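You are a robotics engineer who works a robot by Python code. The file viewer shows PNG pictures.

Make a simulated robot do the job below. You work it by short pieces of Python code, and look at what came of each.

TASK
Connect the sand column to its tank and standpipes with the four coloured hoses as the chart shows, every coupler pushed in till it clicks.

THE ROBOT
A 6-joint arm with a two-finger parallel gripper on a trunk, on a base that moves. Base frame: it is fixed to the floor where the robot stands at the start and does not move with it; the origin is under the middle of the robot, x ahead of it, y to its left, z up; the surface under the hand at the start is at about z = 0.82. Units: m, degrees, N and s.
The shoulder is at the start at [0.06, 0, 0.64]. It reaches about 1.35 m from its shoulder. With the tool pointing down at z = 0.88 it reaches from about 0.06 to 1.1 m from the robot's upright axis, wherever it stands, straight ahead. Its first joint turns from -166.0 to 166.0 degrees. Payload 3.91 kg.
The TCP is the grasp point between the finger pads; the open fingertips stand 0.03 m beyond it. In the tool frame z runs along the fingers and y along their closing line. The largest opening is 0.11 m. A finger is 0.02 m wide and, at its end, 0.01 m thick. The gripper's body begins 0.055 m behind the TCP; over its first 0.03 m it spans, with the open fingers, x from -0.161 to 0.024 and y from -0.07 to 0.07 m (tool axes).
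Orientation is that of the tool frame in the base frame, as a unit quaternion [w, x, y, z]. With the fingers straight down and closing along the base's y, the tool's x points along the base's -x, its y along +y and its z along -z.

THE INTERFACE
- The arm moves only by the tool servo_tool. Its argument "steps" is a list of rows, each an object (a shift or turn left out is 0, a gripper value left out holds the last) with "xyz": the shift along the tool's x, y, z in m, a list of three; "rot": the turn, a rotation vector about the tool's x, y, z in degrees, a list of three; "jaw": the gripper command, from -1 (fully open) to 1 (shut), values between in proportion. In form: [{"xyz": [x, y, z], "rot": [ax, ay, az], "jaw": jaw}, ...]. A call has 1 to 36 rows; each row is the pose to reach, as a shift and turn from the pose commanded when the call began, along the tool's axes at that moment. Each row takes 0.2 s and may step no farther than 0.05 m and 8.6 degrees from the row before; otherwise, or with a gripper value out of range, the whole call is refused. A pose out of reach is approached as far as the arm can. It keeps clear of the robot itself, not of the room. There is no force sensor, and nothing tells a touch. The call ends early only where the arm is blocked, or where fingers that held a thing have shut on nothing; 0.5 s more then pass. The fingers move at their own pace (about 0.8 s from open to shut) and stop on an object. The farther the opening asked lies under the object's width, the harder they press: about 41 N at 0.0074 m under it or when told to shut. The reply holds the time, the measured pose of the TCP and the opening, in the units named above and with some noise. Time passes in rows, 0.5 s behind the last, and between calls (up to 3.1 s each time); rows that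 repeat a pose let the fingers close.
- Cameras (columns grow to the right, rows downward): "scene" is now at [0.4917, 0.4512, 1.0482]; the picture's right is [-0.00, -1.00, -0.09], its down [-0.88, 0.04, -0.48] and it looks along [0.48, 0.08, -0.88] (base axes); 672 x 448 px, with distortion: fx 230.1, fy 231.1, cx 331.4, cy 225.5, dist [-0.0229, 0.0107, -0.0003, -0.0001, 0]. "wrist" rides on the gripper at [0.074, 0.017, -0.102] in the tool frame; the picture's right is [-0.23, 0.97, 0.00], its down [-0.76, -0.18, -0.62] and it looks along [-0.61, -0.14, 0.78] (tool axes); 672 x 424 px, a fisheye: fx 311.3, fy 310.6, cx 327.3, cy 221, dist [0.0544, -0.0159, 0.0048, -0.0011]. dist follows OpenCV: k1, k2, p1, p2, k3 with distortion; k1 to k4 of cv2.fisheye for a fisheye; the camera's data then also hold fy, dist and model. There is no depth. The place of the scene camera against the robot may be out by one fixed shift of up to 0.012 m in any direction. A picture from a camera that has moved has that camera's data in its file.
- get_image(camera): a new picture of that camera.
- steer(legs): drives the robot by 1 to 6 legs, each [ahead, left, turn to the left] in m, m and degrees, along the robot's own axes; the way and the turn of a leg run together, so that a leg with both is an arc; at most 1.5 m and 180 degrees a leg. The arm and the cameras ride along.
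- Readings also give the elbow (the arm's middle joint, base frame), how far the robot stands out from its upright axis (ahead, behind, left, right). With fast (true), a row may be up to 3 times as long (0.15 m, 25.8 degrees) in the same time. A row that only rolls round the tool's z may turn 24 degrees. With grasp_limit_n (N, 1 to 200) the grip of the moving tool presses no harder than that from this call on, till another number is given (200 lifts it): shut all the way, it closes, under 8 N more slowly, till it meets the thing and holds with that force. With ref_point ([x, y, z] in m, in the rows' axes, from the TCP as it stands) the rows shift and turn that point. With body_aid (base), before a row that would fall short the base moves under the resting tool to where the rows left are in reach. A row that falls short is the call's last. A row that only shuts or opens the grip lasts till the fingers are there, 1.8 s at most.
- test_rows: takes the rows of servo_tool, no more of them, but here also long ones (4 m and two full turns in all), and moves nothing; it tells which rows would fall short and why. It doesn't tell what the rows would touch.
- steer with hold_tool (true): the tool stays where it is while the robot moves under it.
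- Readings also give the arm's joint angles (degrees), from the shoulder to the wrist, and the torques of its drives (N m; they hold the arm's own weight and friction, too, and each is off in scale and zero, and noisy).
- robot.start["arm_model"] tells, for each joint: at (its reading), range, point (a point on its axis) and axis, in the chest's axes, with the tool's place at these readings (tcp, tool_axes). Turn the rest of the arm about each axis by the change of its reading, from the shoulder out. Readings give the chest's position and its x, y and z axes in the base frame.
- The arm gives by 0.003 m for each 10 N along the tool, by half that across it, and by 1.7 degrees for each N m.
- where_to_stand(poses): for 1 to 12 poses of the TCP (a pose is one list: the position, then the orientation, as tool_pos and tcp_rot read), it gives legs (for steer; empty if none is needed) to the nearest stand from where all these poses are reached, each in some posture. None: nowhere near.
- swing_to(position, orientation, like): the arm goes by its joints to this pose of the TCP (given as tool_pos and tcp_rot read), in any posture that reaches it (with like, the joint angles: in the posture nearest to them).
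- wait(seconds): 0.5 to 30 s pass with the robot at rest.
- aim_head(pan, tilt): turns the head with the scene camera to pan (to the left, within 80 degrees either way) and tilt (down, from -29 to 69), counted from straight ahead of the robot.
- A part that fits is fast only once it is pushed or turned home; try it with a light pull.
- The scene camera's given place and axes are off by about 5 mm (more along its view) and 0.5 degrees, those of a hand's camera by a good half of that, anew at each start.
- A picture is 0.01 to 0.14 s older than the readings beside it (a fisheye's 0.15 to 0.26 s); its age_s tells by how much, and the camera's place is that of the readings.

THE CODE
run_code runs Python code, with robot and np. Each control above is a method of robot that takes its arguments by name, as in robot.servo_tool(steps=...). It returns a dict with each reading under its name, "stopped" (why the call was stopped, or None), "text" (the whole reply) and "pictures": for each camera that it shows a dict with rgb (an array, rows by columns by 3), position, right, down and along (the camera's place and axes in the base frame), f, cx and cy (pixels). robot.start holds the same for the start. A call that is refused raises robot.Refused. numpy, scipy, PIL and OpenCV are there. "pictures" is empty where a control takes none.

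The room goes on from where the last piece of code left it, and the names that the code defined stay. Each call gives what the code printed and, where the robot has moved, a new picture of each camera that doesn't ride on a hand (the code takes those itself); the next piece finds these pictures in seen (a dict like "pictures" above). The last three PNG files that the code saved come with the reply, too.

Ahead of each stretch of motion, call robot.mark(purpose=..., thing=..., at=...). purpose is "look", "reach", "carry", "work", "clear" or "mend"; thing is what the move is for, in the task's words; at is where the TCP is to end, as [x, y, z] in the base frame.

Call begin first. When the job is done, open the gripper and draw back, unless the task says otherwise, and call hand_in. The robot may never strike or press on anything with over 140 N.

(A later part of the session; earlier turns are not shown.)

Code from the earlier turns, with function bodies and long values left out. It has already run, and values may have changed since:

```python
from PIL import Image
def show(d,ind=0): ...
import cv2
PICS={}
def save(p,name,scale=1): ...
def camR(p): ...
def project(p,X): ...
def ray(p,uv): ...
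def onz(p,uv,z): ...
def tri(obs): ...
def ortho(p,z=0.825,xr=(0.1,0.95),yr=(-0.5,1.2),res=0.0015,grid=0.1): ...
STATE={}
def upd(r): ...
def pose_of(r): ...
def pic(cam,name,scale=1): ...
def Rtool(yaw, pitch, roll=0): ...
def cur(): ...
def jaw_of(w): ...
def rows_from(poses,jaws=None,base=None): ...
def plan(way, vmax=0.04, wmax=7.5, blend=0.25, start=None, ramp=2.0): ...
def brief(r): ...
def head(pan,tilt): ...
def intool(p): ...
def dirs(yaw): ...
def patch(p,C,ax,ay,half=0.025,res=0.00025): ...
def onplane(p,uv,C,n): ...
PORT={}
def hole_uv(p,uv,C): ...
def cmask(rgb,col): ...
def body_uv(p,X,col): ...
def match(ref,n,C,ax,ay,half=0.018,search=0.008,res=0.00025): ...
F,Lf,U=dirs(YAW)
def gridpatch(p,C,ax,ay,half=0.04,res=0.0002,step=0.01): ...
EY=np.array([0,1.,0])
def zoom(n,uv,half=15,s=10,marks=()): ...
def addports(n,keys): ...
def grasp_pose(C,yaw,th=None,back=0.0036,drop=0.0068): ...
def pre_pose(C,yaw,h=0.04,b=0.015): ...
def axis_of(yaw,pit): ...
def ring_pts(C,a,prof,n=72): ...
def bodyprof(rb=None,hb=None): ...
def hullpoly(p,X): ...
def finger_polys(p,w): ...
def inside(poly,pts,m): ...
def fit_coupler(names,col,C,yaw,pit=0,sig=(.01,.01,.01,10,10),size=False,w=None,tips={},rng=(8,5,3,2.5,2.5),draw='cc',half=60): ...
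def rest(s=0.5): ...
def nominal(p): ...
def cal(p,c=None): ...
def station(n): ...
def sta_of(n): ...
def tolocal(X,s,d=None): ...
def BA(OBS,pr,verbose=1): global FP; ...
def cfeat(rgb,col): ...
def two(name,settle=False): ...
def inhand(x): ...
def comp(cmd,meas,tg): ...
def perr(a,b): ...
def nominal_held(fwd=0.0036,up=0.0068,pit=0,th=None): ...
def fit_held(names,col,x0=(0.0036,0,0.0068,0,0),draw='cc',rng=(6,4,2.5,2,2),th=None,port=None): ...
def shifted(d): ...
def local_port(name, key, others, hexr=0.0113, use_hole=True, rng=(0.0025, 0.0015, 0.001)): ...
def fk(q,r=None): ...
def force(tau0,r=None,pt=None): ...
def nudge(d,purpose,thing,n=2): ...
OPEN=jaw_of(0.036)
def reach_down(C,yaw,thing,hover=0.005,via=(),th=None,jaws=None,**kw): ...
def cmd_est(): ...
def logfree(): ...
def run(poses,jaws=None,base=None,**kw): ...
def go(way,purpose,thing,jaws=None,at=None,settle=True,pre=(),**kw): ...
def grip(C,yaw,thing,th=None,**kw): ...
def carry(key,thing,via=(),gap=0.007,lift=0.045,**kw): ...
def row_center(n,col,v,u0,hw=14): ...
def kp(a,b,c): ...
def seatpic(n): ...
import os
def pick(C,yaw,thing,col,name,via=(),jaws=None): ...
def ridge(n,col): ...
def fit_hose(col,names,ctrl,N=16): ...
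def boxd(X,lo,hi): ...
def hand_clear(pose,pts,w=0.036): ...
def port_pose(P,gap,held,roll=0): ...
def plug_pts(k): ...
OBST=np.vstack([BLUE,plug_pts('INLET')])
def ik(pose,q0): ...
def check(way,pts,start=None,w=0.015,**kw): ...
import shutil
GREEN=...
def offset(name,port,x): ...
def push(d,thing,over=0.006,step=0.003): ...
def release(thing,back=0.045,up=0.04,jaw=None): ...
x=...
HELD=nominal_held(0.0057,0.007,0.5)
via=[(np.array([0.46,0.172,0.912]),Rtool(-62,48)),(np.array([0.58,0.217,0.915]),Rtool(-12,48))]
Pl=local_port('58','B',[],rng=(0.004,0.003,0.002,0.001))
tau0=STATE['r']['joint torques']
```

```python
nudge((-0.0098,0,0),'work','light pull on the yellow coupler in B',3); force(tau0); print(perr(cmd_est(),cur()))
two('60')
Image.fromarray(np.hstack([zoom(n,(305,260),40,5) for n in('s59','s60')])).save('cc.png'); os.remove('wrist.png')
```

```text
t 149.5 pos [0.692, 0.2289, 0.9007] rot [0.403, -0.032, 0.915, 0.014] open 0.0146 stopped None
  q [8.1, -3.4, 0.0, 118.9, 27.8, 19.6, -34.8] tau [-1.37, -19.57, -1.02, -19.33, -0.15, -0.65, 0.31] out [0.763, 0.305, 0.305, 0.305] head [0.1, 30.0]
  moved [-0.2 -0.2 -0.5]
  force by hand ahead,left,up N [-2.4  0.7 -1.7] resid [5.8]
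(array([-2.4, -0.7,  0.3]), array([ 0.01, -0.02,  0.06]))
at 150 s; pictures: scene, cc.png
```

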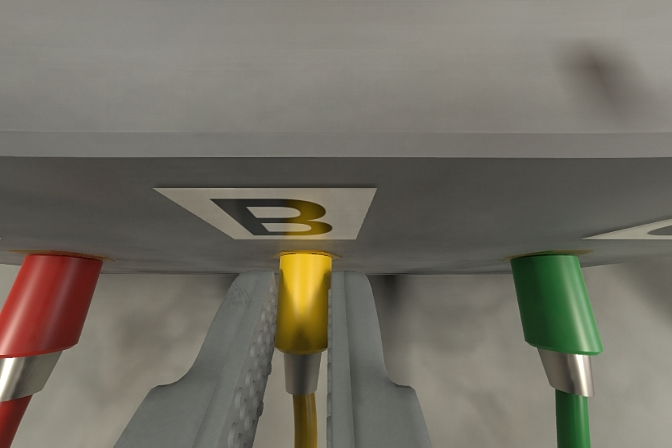

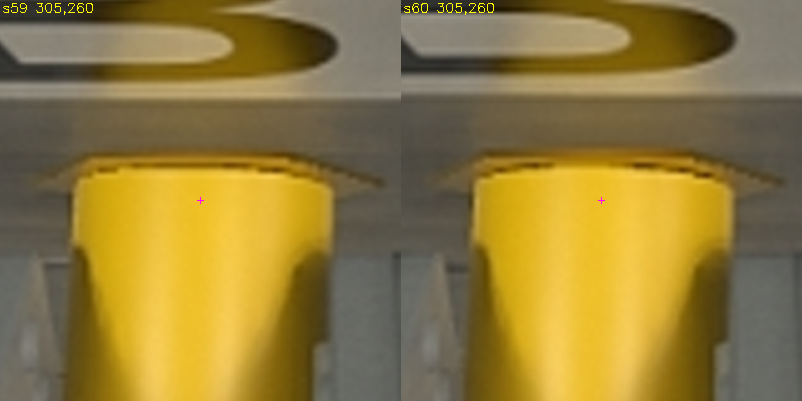

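```python
nudge((-0.0018,0,0),'work','light pull on the yellow coupler in B',1); fo=force(tau0)
two('61')
Image.fromarray(np.hstack([zoom(n,(305,260),40,5) for n in('s59','s60','s61')])).save('fit.png')
assert fo@F<-5
release('yellow coupler in B')
two('62')
way=[(np.array([0.47,0.36,1.02]),Rtool(42,48)),(np.array([0.365,0.56,1.0]),Rtool(88,48)),(np.array([0.36,0.705,0.93]),Rtool(106,48))]
cl=[hand_clear(p,OBST)[0] for p in plan(way)]; print(cl); assert min(cl)>20
go(way,'reach','red hose, left coupler')
two('63')
x=fit_coupler(['s63','w63'],'red',np.array([0.345,0.764,0.828]),107,sig=(.01,.01,.001,10,2),rng=(8,6,4,3,2.5,2.5),half=40)
```

```text
t 149.9 pos [0.6924, 0.2291, 0.8996] rot [0.406, -0.032, 0.913, 0.014] open 0.0146 stopped None
  q [8.1, -3.5, 0.0, 119.1, 28.5, 19.2, -35.5] tau [-1.07, -21.35, -0.81, -16.85, -0.34, 0.75, 0.21] out [0.762, 0.305, 0.305, 0.305] head [0.1, 30.0]
  moved [ 0.4  0.2 -1.1]
  force by hand ahead,left,up N [-11.2   1.9  -1.4] resid [2.9]
[(295, 'head'), (295, 'head'), (295, 'head'), (295, 'head'), (296, 'head'), (297, 'head')]
t 151.9 pos [0.6447, 0.2268, 0.9403] rot [0.404, -0.031, 0.914, 0.014] open 0.0362 stopped None
  q [9.0, -9.1, 0.0, 120.0, 24.2, 24.1, -31.2] tau [-0.15, -15.98, -1.02, -22.39, 0.11, -1.17, 0.05] out [0.717, 0.305, 0.305, 0.305] head [0.1, 30.0]
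[291, 276, 254, 232, 214, 202, 195, 192, 183, 167, 145, 130, 118, 110, 105, 95, 76, 67, 65]
t 156.2 pos [0.3627, 0.7056, 0.9306] rot [-0.246, 0.729, -0.549, -0.327] open 0.0362 stopped None
  q [-34.7, -10.1, 0.0, 122.2, 53.3, 61.9, -95.5] tau [-1.06, -14.12, -0.66, -21.16, 0.97, -0.27, 0.12] out [0.506, 0.305, 0.448, 0.305] head [0.1, 30.0]
  rows 19 err (array([2.6, 0.7, 0.5]), array([0.35, 0.19, 0.07]))
fit red [0.3461 0.76   0.8268] yaw 108.8 pitch -1.0  sd [0.0001 0.0003 0.0004 0.6946 1.4594] n [67, 55] cost 6.9
at 157 s; pictures: scene, fit.png, wrist.png, cc.png
```

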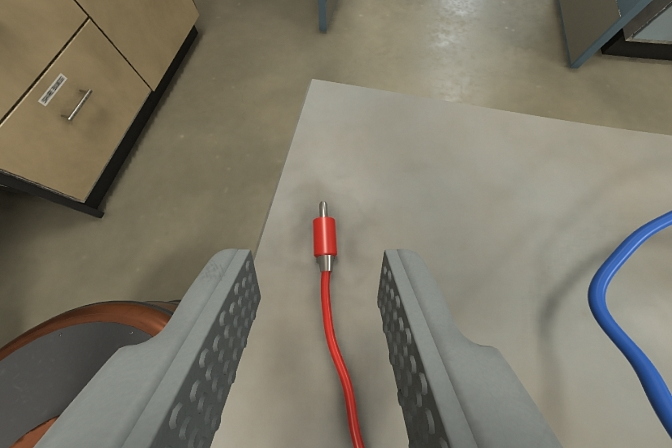

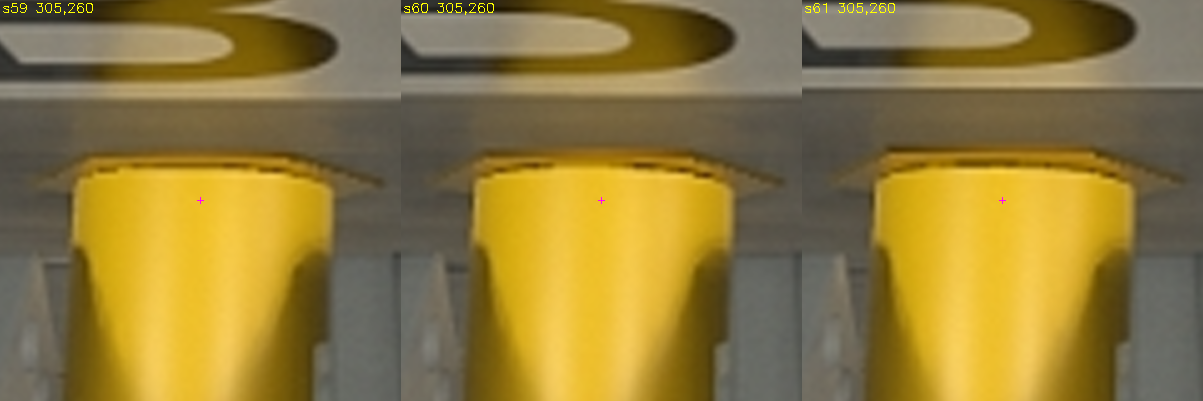

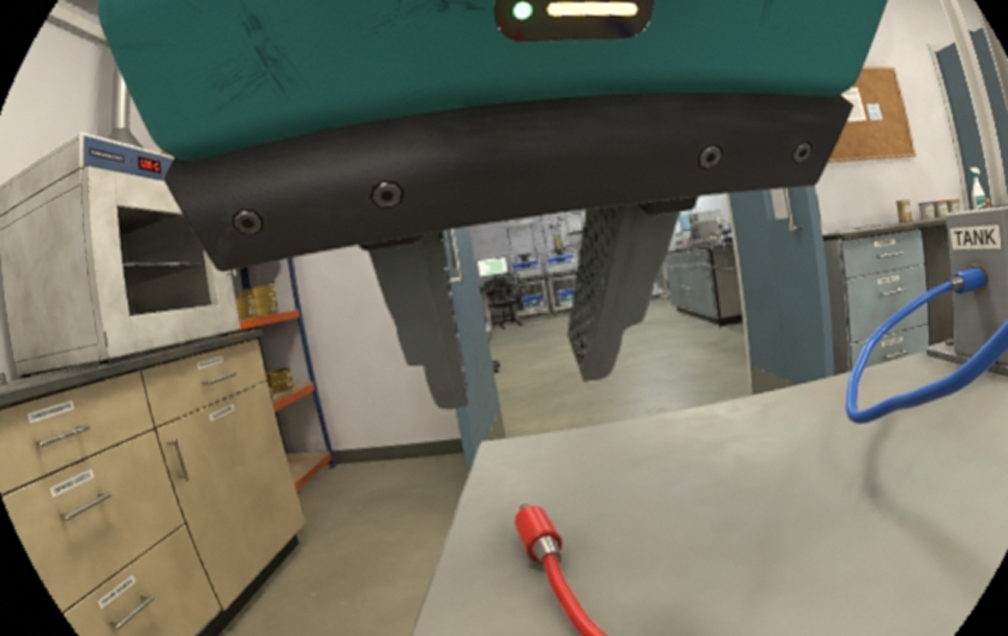

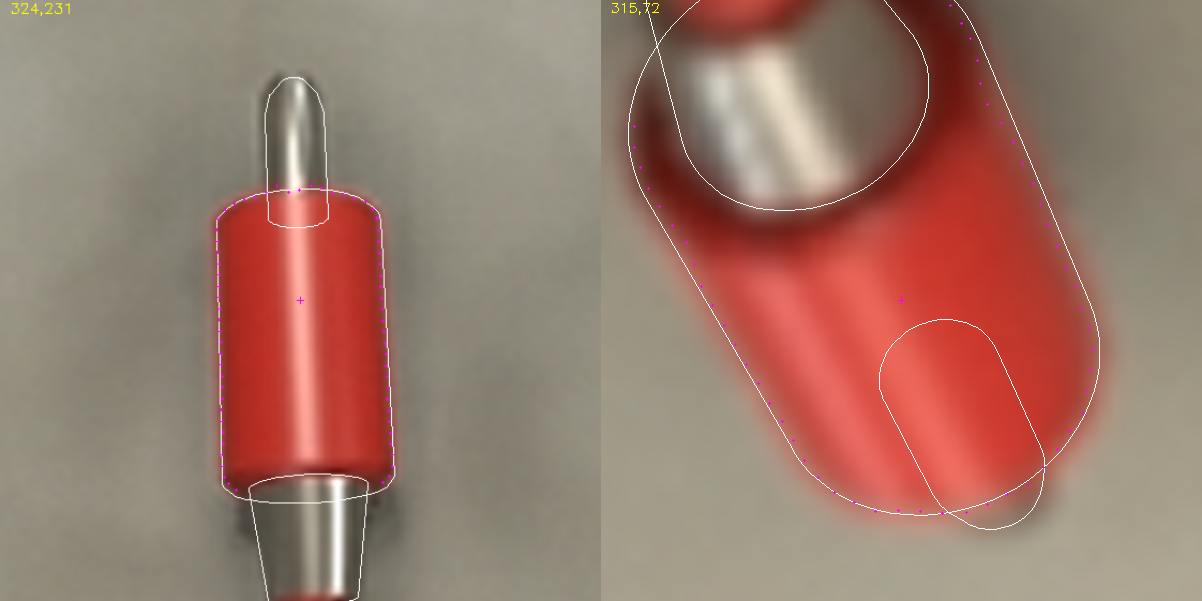

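```python
HELD,xh=pick(np.array([0.3461,0.760,0.8272]),108.8,'red hose, left coupler','red','64'); os.remove('wrist.png'); shutil.copy('cc.png','fit.png')
YEL=fit_hose('yellow',['s55','w55','s62','w62'],[PORT['MIDDLE']-F*0.036,(0.60,0.565,0.935),(0.54,0.48,0.865),(0.52,0.37,0.83),(0.58,0.26,0.85),PORT['B']-F*0.036])
OB2=np.vstack([YEL,plug_pts('MIDDLE')])
H0=nominal_held(0.0045,0.0063)
pre=port_pose(PORT['TOP'],0.03,H0,70); pre=(pre[0]-Lf*0.008,pre[1])
wayR=[(cur()[0]+U*0.022-EY*0.003,cur()[1]),(np.array([0.38,0.64,0.925]),Rtool(88,48)),(np.array([0.45,0.535,0.98]),Rtool(50,48,15)),(np.array([0.55,0.525,1.02]),Rtool(16,48,52)),pre,port_pose(PORT['TOP'],0.007,H0,70)]
check(wayR,[OBST,OB2],vmax=0.028)
print([hand_clear(port_pose(PORT['TOP'],-0.014,H0,70),o) for o in(OBST,OB2)])
```

```text
t 159.1 pos [0.353, 0.7414, 0.849] rot [-0.237, 0.742, -0.532, -0.333] open 0.0362 stopped None
  q [-38.7, -4.8, 0.0, 126.4, 58.2, 55.6, -103.8] tau [-0.72, -19.41, -0.83, -19.94, 0.79, 0.01, 0.09] out [0.501, 0.305, 0.486, 0.305] head [0.1, 30.0]
  rows 7 err (array([0.5, 0.1, 1.1]), array([ 0.17,  0.22, -0.01]))
  left to go [ 0.   0.5 -1.1]
t 159.8 pos [0.3525, 0.7413, 0.8483] rot [-0.237, 0.742, -0.532, -0.333] open 0.0144 stopped None
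  q [-38.7, -4.8, 0.0, 126.5, 58.2, 55.7, -103.9] tau [0.4, -17.08, -0.42, -18.12, 0.53, -0.07, 0.06] out [0.501, 0.305, 0.485, 0.305] head [0.1, 30.0]
held fwd,left,up mm, pitch,yaw [ 3.4  0.4  7.1 -0.8  0.3] sd [0.06 0.12 0.13 0.73 0.43] n [108, 36] cost 5.6
[[0.663, 0.588, 0.96], [0.648, 0.569, 0.964], [0.621, 0.576, 0.955], [0.59, 0.57, 0.946], [0.562, 0.551, 0.936], [0.54, 0.529, 0.917], [0.533, 0.497, 0.898], [0.535, 0.461, 0.883], [0.541, 0.423, 0.871], [0.548, 0.384, 0.861], [0.556, 0.344, 0.852], [0.566, 0.304, 0.847], [0.584, 0.267, 0.85], [0.615, 0.243, 0.861], [0.651, 0.228, 0.873], [0.69, 0.229, 0.879]] length 0.5679276586652873
[0.352 0.74  0.855] [ -38.   -5.    0.  126.   58.   56. -103.] [(49, 'body'), (115, 'wrist')]
[0.354 0.733 0.873] [ -38.   -6.    0.  125.   57.   57. -101.] [(53, 'body'), (122, 'wrist')]
[0.36  0.71  0.886] [-36.  -9.   0. 126.  56.  56. -98.] [(58, 'body'), (121, 'body')]
[0.367 0.686 0.899] [-33. -11.   0. 127.  55.  55. -94.] [(64, 'body'), (115, 'body')]
[0.375 0.663 0.912] [-31. -14.   0. 127.  55.  54. -91.] [(69, 'body'), (113, 'body')]
[0.384 0.642 0.924] [-29. -16.   0. 128.  54.  53. -86.] [(72, 'body'), (107, 'body')]
[0.394 0.621 0.935] [-26. -17.   0. 128.  53.  52. -81.] [(68, 'head'), (99, 'body')]
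[0.406 0.601 0.945] [-24. -18.   0. 128.  53.  51. -76.] [(57, 'head'), (95, 'body')]
[0.419 0.582 0.955] [-21. -19.   0. 127.  52.  50. -70.] [(53, 'head'), (96, 'body')]
[0.432 0.565 0.965] [-19. -20.   0. 127.  52.  50. -64.] [(59, 'head'), (90, 'fing')]
[0.445 0.552 0.974] [-17. -20.   0. 126.  53.  49. -58.] [(70, 'head'), (74, 'fing')]
[0.459 0.542 0.982] [-16. -20.   0. 126.  54.  48. -53.] [(74, 'fing'), (62, 'fing')]
[0.473 0.535 0.989] [-14. -19.   0. 125.  56.  47. -48.] [(67, 'fing'), (54, 'fing')]
[0.488 0.531 0.995] [-13. -18.   0. 125.  59.  45. -44.] [(58, 'fing'), (49, 'fing')]
[0.503 0.53  1.001] [-13. -18.   0. 124.  62.  44. -40.] [(47, 'fing'), (44, 'fing')]
[0.518 0.528 1.007] [-12. -17.   0. 124.  66.  42. -36.] [(39, 'fing'), (42, 'fing')]
[0.533 0.527 1.013] [-12. -16.   0. 123.  69.  40. -32.] [(35, 'fing'), (41, 'fing')]
[0.551 0.529 1.019] [-12. -15.   0. 123.  74.  38. -30.] [(29, 'fing'), (42, 'fing')]
[0.572 0.535 1.025] [-13. -14.   0. 122.  80.  35. -29.] [(26, 'fing'), (44, 'fing')]
[0.596 0.545 1.031] [-14. -12.   0. 121.  88.  32. -30.] [(26, 'fing'), (41, 'fing')]
[0.621 0.556 1.036] [-15.  -9.   0. 120.  98.  29. -33.] [(26, 'fing'), (37, 'fing')]
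[0.64  0.564 1.038] [-15.  -8.   0. 118. 100.  29. -34.] [(29, 'fing'), (37, 'fing')]
[0.647 0.567 1.038] [-16.  -7.   0. 117. 100.  29. -34.] [(28, 'body'), (36, 'fing')]
[(19, 'body'), (27, 'fing')]
at 160 s; pictures: scene, fit.png, cc.png
```

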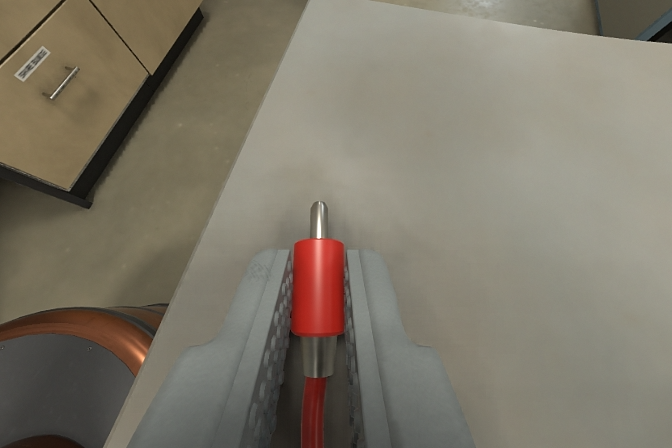

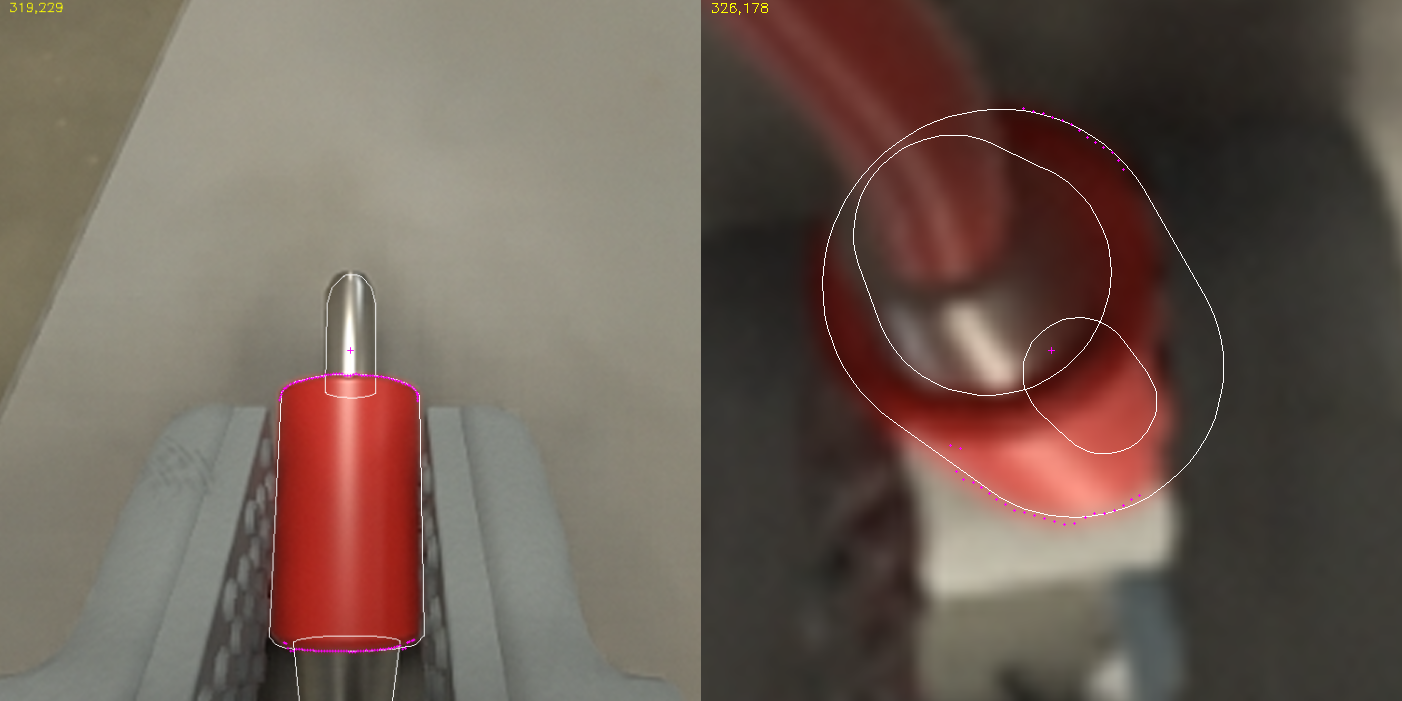

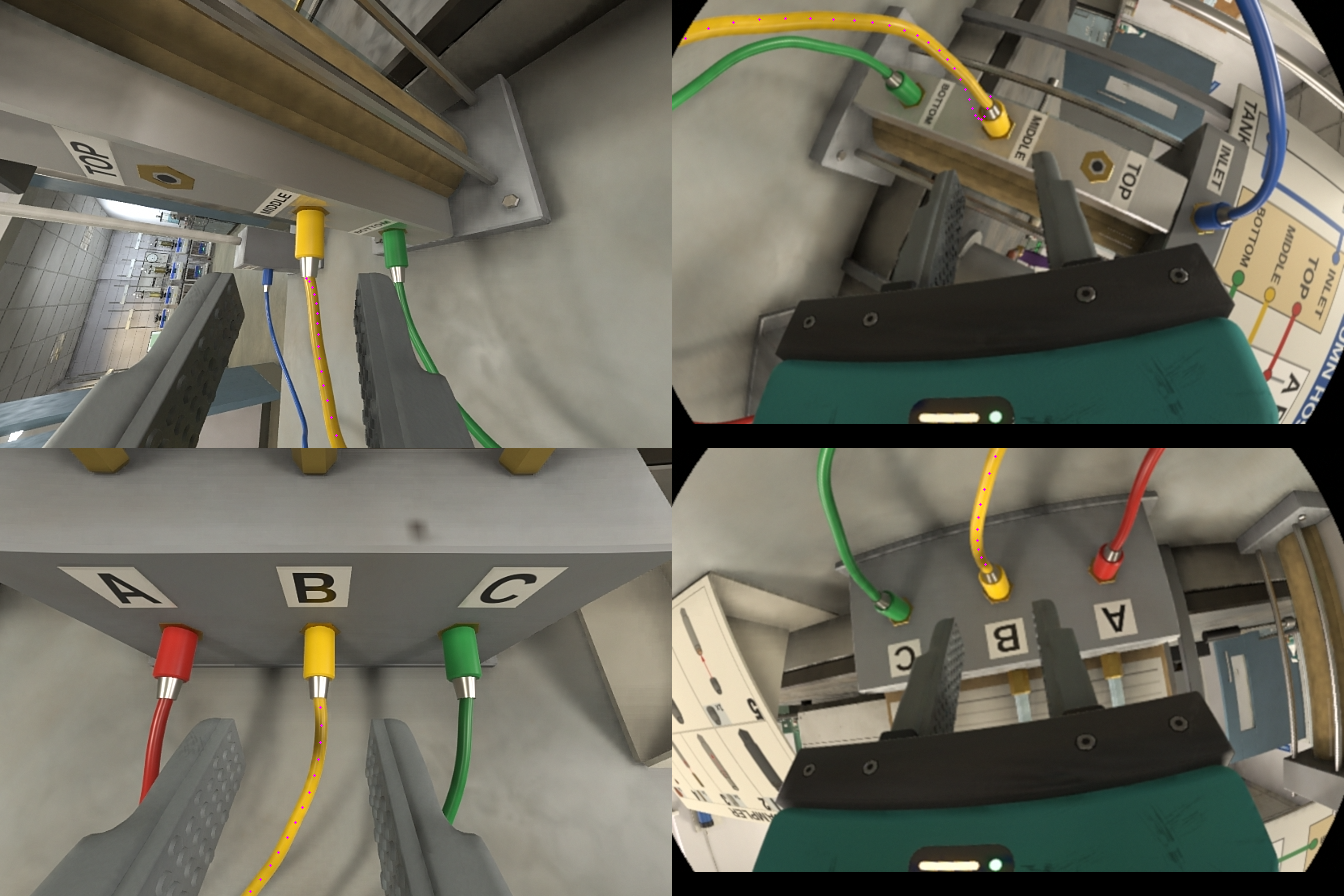

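```python
HELD=nominal_held(0.0035,0.0072,0)
PTOP=PORT['TOP']+np.array([0.001,-0.001,0.0005])
pre=port_pose(PTOP,0.03,HELD,70); pre=(pre[0]-Lf*0.008,pre[1])
wayR=[(cur()[0]+U*0.022-EY*0.003,cur()[1]),(np.array([0.382,0.655,0.94]),Rtool(70,48)),(np.array([0.455,0.545,1.0]),Rtool(34,48,20)),(np.array([0.55,0.527,1.025]),Rtool(11,48,55)),pre,port_pose(PTOP,0.007,HELD,70)]
cl=[(hand_clear(p,OBST,0.015)[0],hand_clear(p,OB2,0.015)[0]) for p in plan(wayR,vmax=0.028)]; print(cl); assert np.min(cl)>18
go(wayR,'carry','red hose, left coupler to TOP',vmax=0.028); brief(STATE['r'])
two('65')
Pl=local_port('65','TOP',[],rng=(0.004,0.003,0.002,0.001)); print(Pl)
_,xh=fit_held(['s65','w65'],'red',(0.0035,0,0.0072,0,0),port=Pl,rng=(3,2.5,2,1.5))
```

```text
[(49, 115), (54, 123), (61, 129), (67, 129), (75, 134), (79, 132), (72, 126), (66, 121), (60, 119), (60, 111), (64, 93), (65, 78), (60, 68), (52, 61), (42, 55), (34, 50), (31, 47), (25, 46), (24, 47), (25, 42), (27, 37), (30, 37), (27, 36)]
t 165.2 pos [0.6485, 0.5674, 1.0384] rot [0.315, 0.206, 0.755, 0.537] open 0.0145 stopped None
  q [-15.5, -7.0, 0.0, 117.3, 100.2, 28.7, -33.8] tau [0.21, -18.34, -0.32, -22.85, 0.61, 0.15, -0.04] out [0.722, 0.305, 0.307, 0.305] head [0.1, 30.0]
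  rows 24 err (array([0. , 0.8, 0.5]), array([ 0.01, -0.08,  0.15]))
t 165.7 pos [0.6486, 0.5674, 1.0382] rot [0.314, 0.205, 0.756, 0.536] open 0.0145 stopped None
  q [-15.5, -7.0, 0.0, 117.3, 100.1, 28.7, -33.8] tau [-0.56, -18.77, -0.73, -22.66, 0.55, 0.25, -0.06] out [0.722, 0.305, 0.307, 0.305] head [0.1, 30.0]
station err [ 0.   0.2 -0.7 -0.   0.1  0. ] hex resid mm mean -0.03 sd 0.23 n 42 []
[0.6992 0.5906 1.0296]
held fwd,left,up mm, pitch,yaw [3.7 0.6 6.6 2.8 0. ] sd [0.06 0.13 0.13 0.77 0.44] n [98, 32] cost 5.4
port from tip: ahead,left,up mm [ 5.9  0.8 -2.5] axis yaw,pitch [-2.5  1. ]
at 166 s; pictures: scene, wrist.png, cc.png
```

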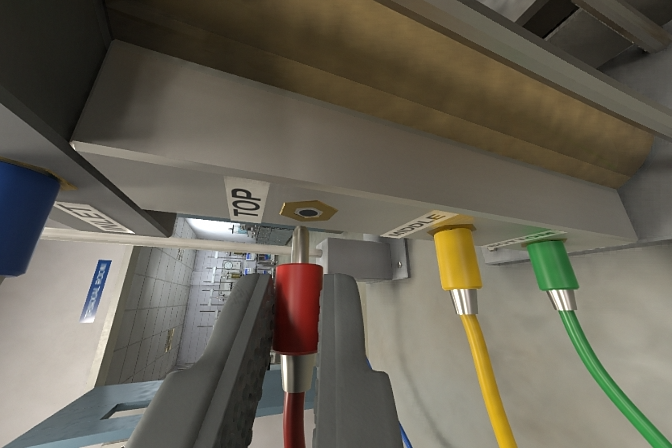

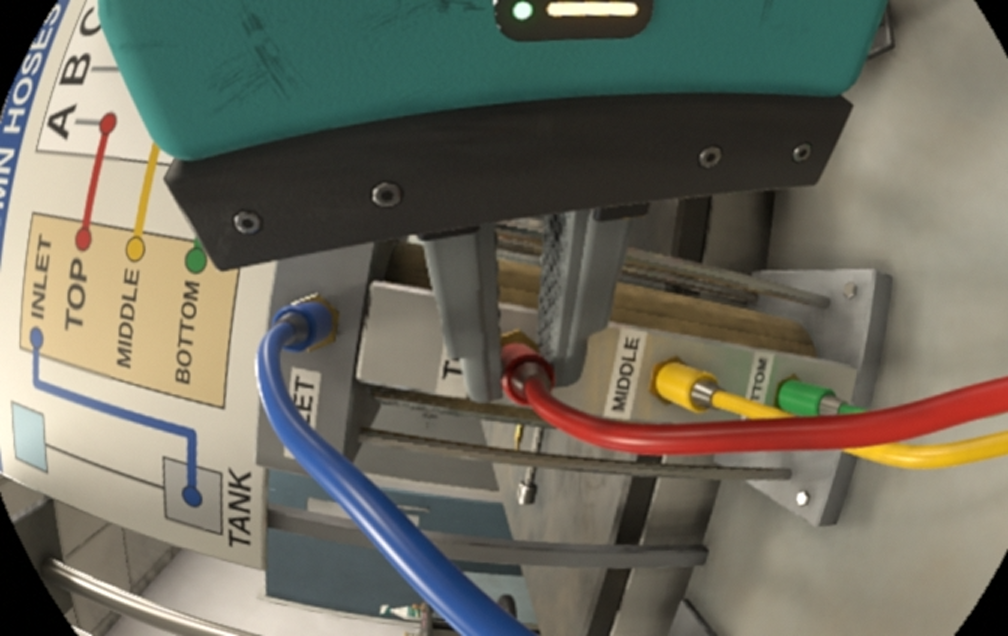

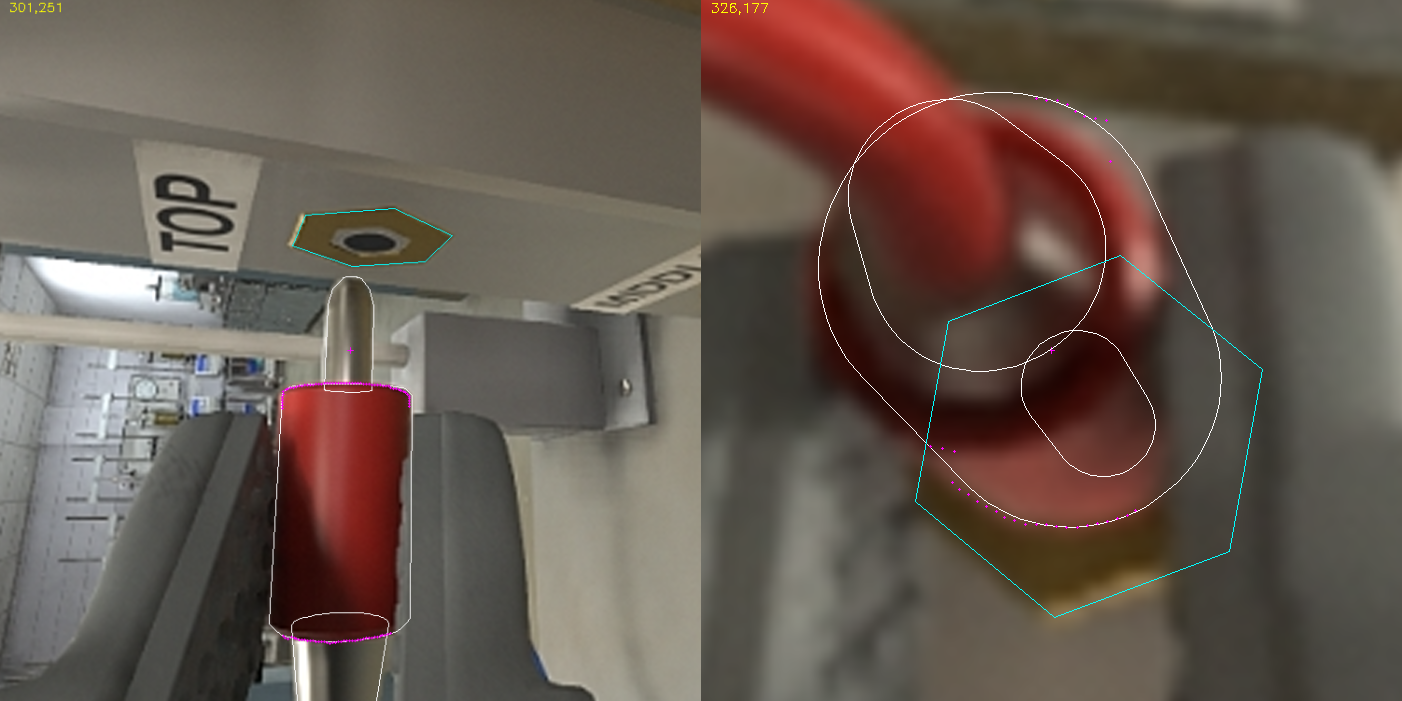

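```python
off=offset('65',Pl,(0.0035,0.0006,0.0071,0.5,0.2))
tau0=STATE['r']['joint torques']
push((off[0],off[1],off[2]),'red coupler into TOP',over=0.0056); force(tau0); print(perr(cmd_est(),cur()))
seatpic('66'); os.remove('wrist.png')
```

```text
offset mm [ 6.1  0.2 -2.4] [-0.2  0.4]
t 168.0 pos [0.6691, 0.5692, 1.0367] rot [0.312, 0.205, 0.756, 0.538] open 0.0145 stopped None
  q [-14.9, -4.8, 0.0, 115.5, 100.3, 29.8, -34.3] tau [3.12, -13.85, -0.5, -23.72, 1.0, -1.7, -0.01] out [0.743, 0.305, 0.309, 0.305] head [0.1, 30.0]
  short by ahead,left,up [-5.1  0.1  0.9] [0.22 0.13 0.19]
  force by hand ahead,left,up N [11.4 -1.4 -1.2] resid [1.]
(array([ 5. , -0.3, -1.2]), array([-0.22, -0.07, -0.31]))
at 168 s; pictures: scene, cc.png
```

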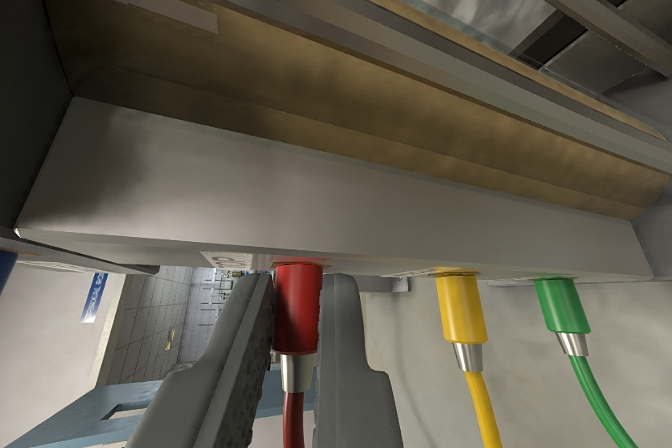

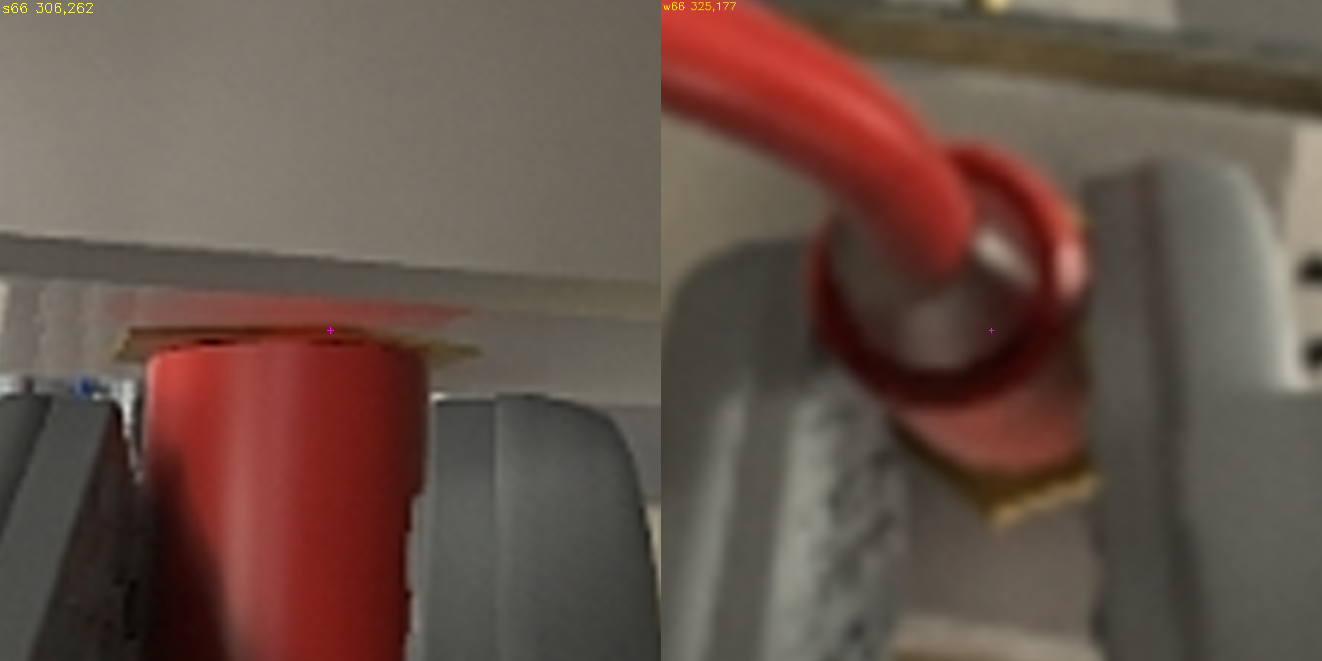

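```python
nudge((-0.0085,0,0),'work','light pull on the red coupler in TOP',3); force(tau0); print(perr(cmd_est(),cur()))
two('67')
Image.fromarray(np.hstack([zoom(n,(300,265),40,5) for n in('s66','s67')])).save('cc.png')
```

```text
t 168.9 pos [0.6688, 0.5696, 1.0364] rot [0.317, 0.207, 0.754, 0.537] open 0.0145 stopped None
  q [-15.2, -5.1, 0.0, 115.9, 101.8, 29.0, -35.6] tau [-2.82, -20.4, -0.35, -17.06, -0.7, 0.94, 0.25] out [0.741, 0.305, 0.309, 0.305] head [0.1, 30.0]
  moved [-0.3  0.4 -0.3]
  force by hand ahead,left,up N [-11.5  -1.8  -5. ] resid [17.1]
(array([-3.2, -1.3, -0.9]), array([-0.21,  0.29,  0.26]))
at 169 s; pictures: scene, wrist.png, cc.png
```

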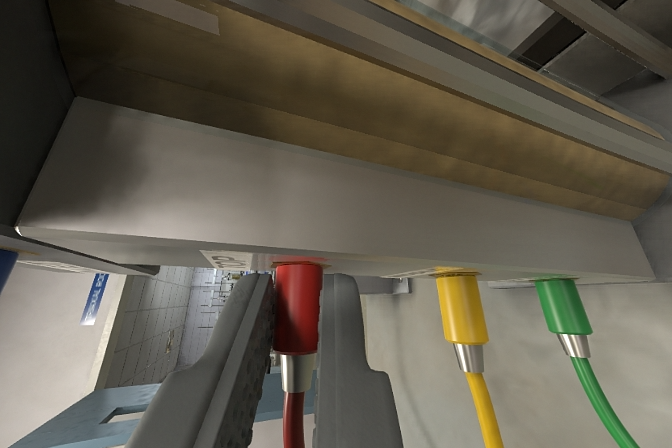

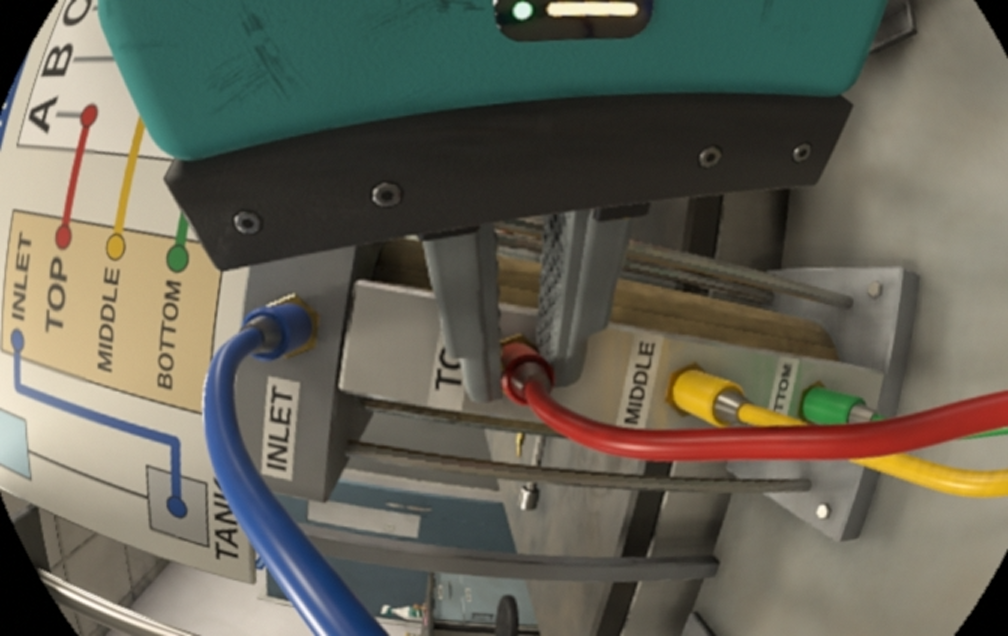

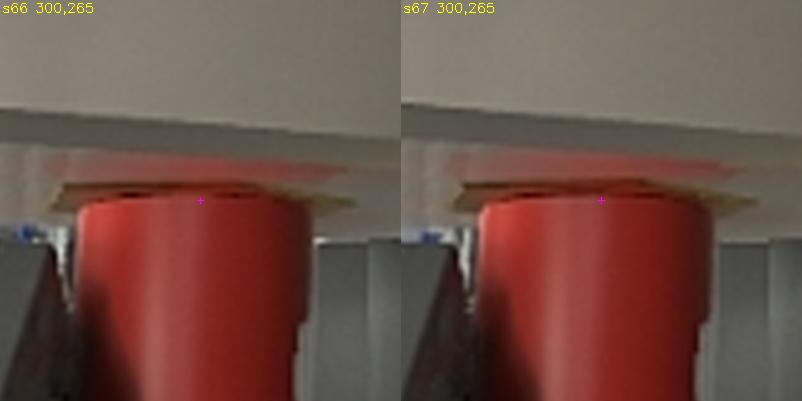

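```python
base=cmd_est(); p,R=cur(); u=np.cross(F,R[:,1]); a=(base[0]+F*((p-base[0])@F)*0.8,base[1])
way=[(a[0]-F*0.04+u*0.06+U*0.003,a[1]),(np.array([0.53,0.47,1.11]),Rtool(6,54,35)),(np.array([0.40,0.48,1.13]),Rtool(4,66,0))]
cl=[(hand_clear(q,OBST)[0],hand_clear(q,OB2)[0]) for q in plan(way,start=a,vmax=0.03)]; print(cl); assert np.min(cl)>10
ps=[a,a]+plan(way,start=a,vmax=0.03)
t=robot.test_rows(steps=rows_from(ps,base=base))['text']; print(t); assert t.startswith('every')
robot.mark(purpose='clear',thing='red coupler in TOP',at=way[-1][0].tolist())
run(ps,[1]+[OPEN]*(len(ps)-5)+[-1]*4,base)
two('68',True); save(PICS['s68'],'final',2)
```

```text
[(25, 29), (32, 36), (34, 51), (38, 70), (44, 90), (53, 112), (66, 130), (79, 143), (92, 156), (105, 170), (119, 182), (134, 194), (151, 207), (165, 216), (169, 220)]
every row is in reach
t 173.7 pos [0.3989, 0.4791, 1.1288] rot [0.545, -0.026, 0.838, 0.018] open 0.1098 stopped None
  q [-42.1, -33.3, 0.0, 122.7, -53.7, 44.3, 62.0] tau [-0.35, 7.7, -0.46, -22.67, -0.93, -0.84, 0.05] out [0.476, 0.305, 0.305, 0.305] head [0.1, 30.0]
t 174.2 pos [0.3989, 0.4792, 1.1286] rot [0.544, -0.028, 0.838, 0.02] open 0.1098 stopped None
  q [-42.1, -33.3, 0.0, 122.7, -53.7, 44.3, 62.1] tau [-0.1, 7.0, -0.99, -22.53, -0.79, -1.0, 0.14] out [0.476, 0.305, 0.305, 0.305] head [0.1, 30.0]
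at 174 s; pictures: scene, wrist.png, final.png
```

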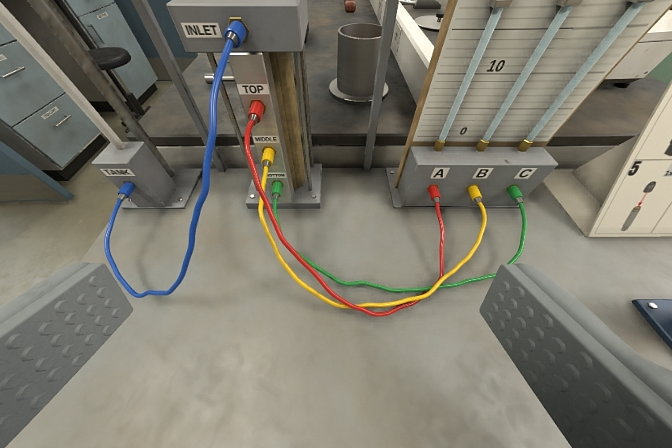

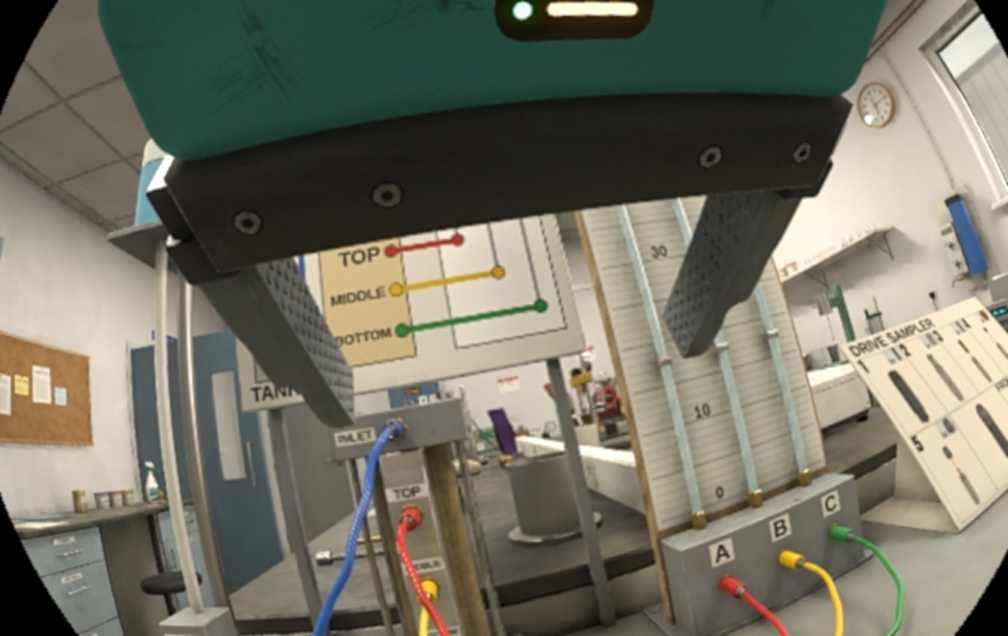

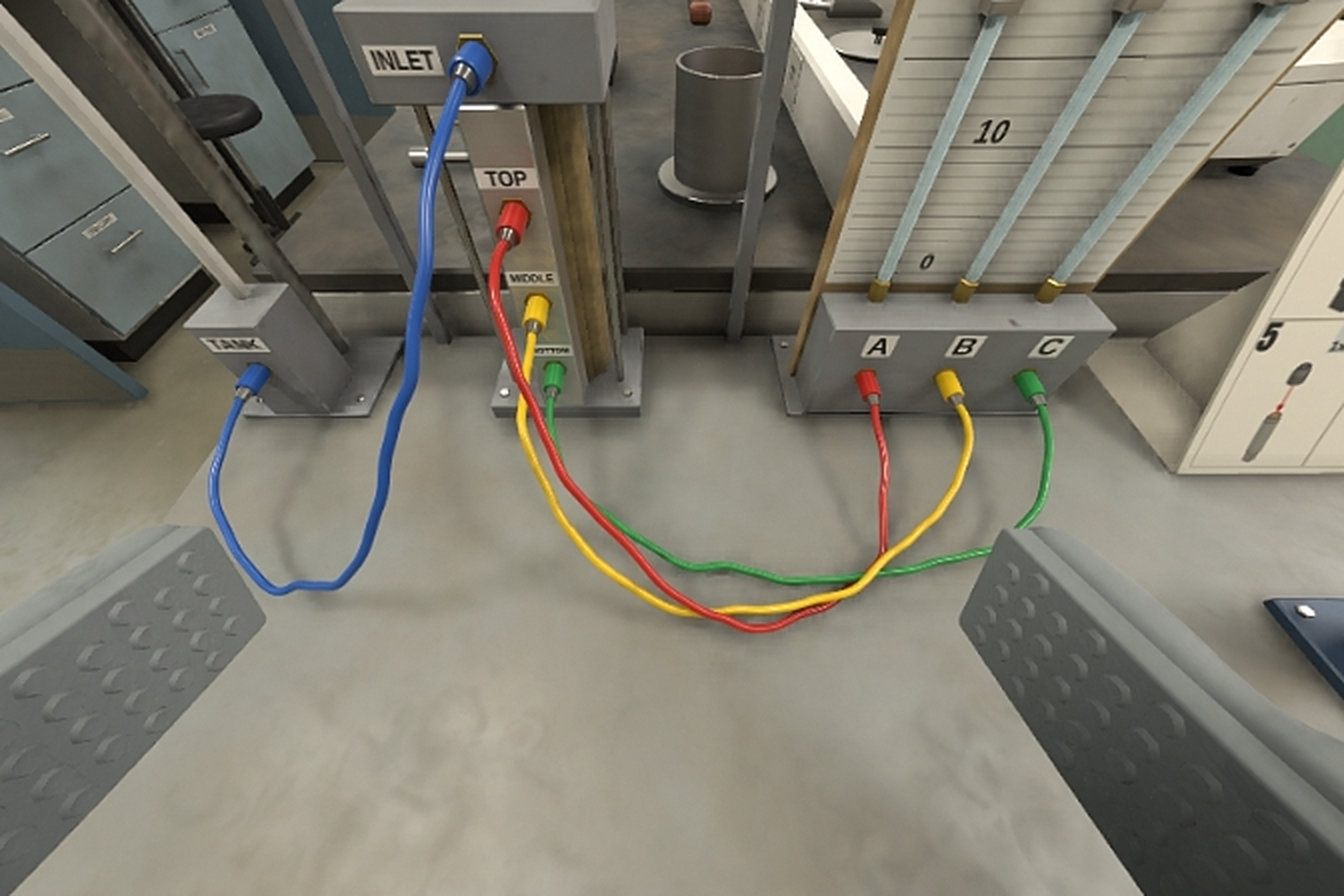

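```python
p=cal(pic('scene','s69')); os.remove('s69.png'); ims=[]
for k in PORT:
    c=np.round(project(p,PORT[k]-F*0.013)[0]); im=zoom(p,c,25,6)
    cv2.polylines(im,[np.round((hullpoly(p,ring_pts(PORT[k]-F*0.013,F,bodyprof()))-c+25)*6).astype(np.int32)],True,(255,255,255),1)
    cv2.putText(im,k,(4,292),0,0.6,(255,255,255),2); ims.append(im)
Image.fromarray(np.vstack([np.hstack(ims[:4]),np.hstack(ims[4:])])).save('cc.png')
```

```text
at 174 s; pictures: cc.png
```

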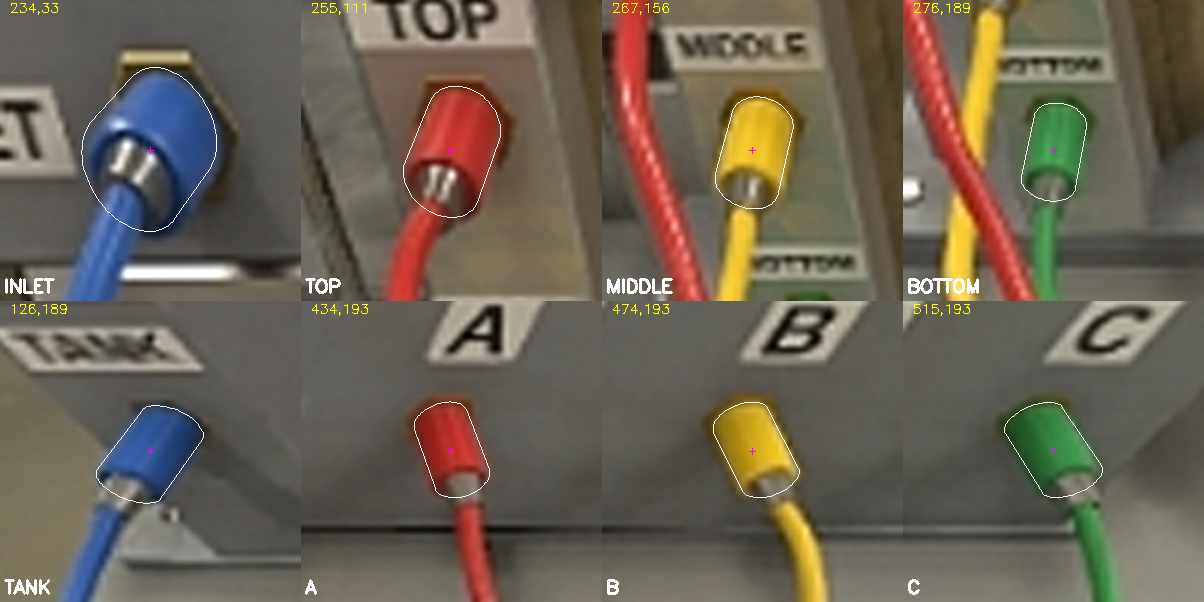

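Request:
hand_in()

```text
Handed in.
```

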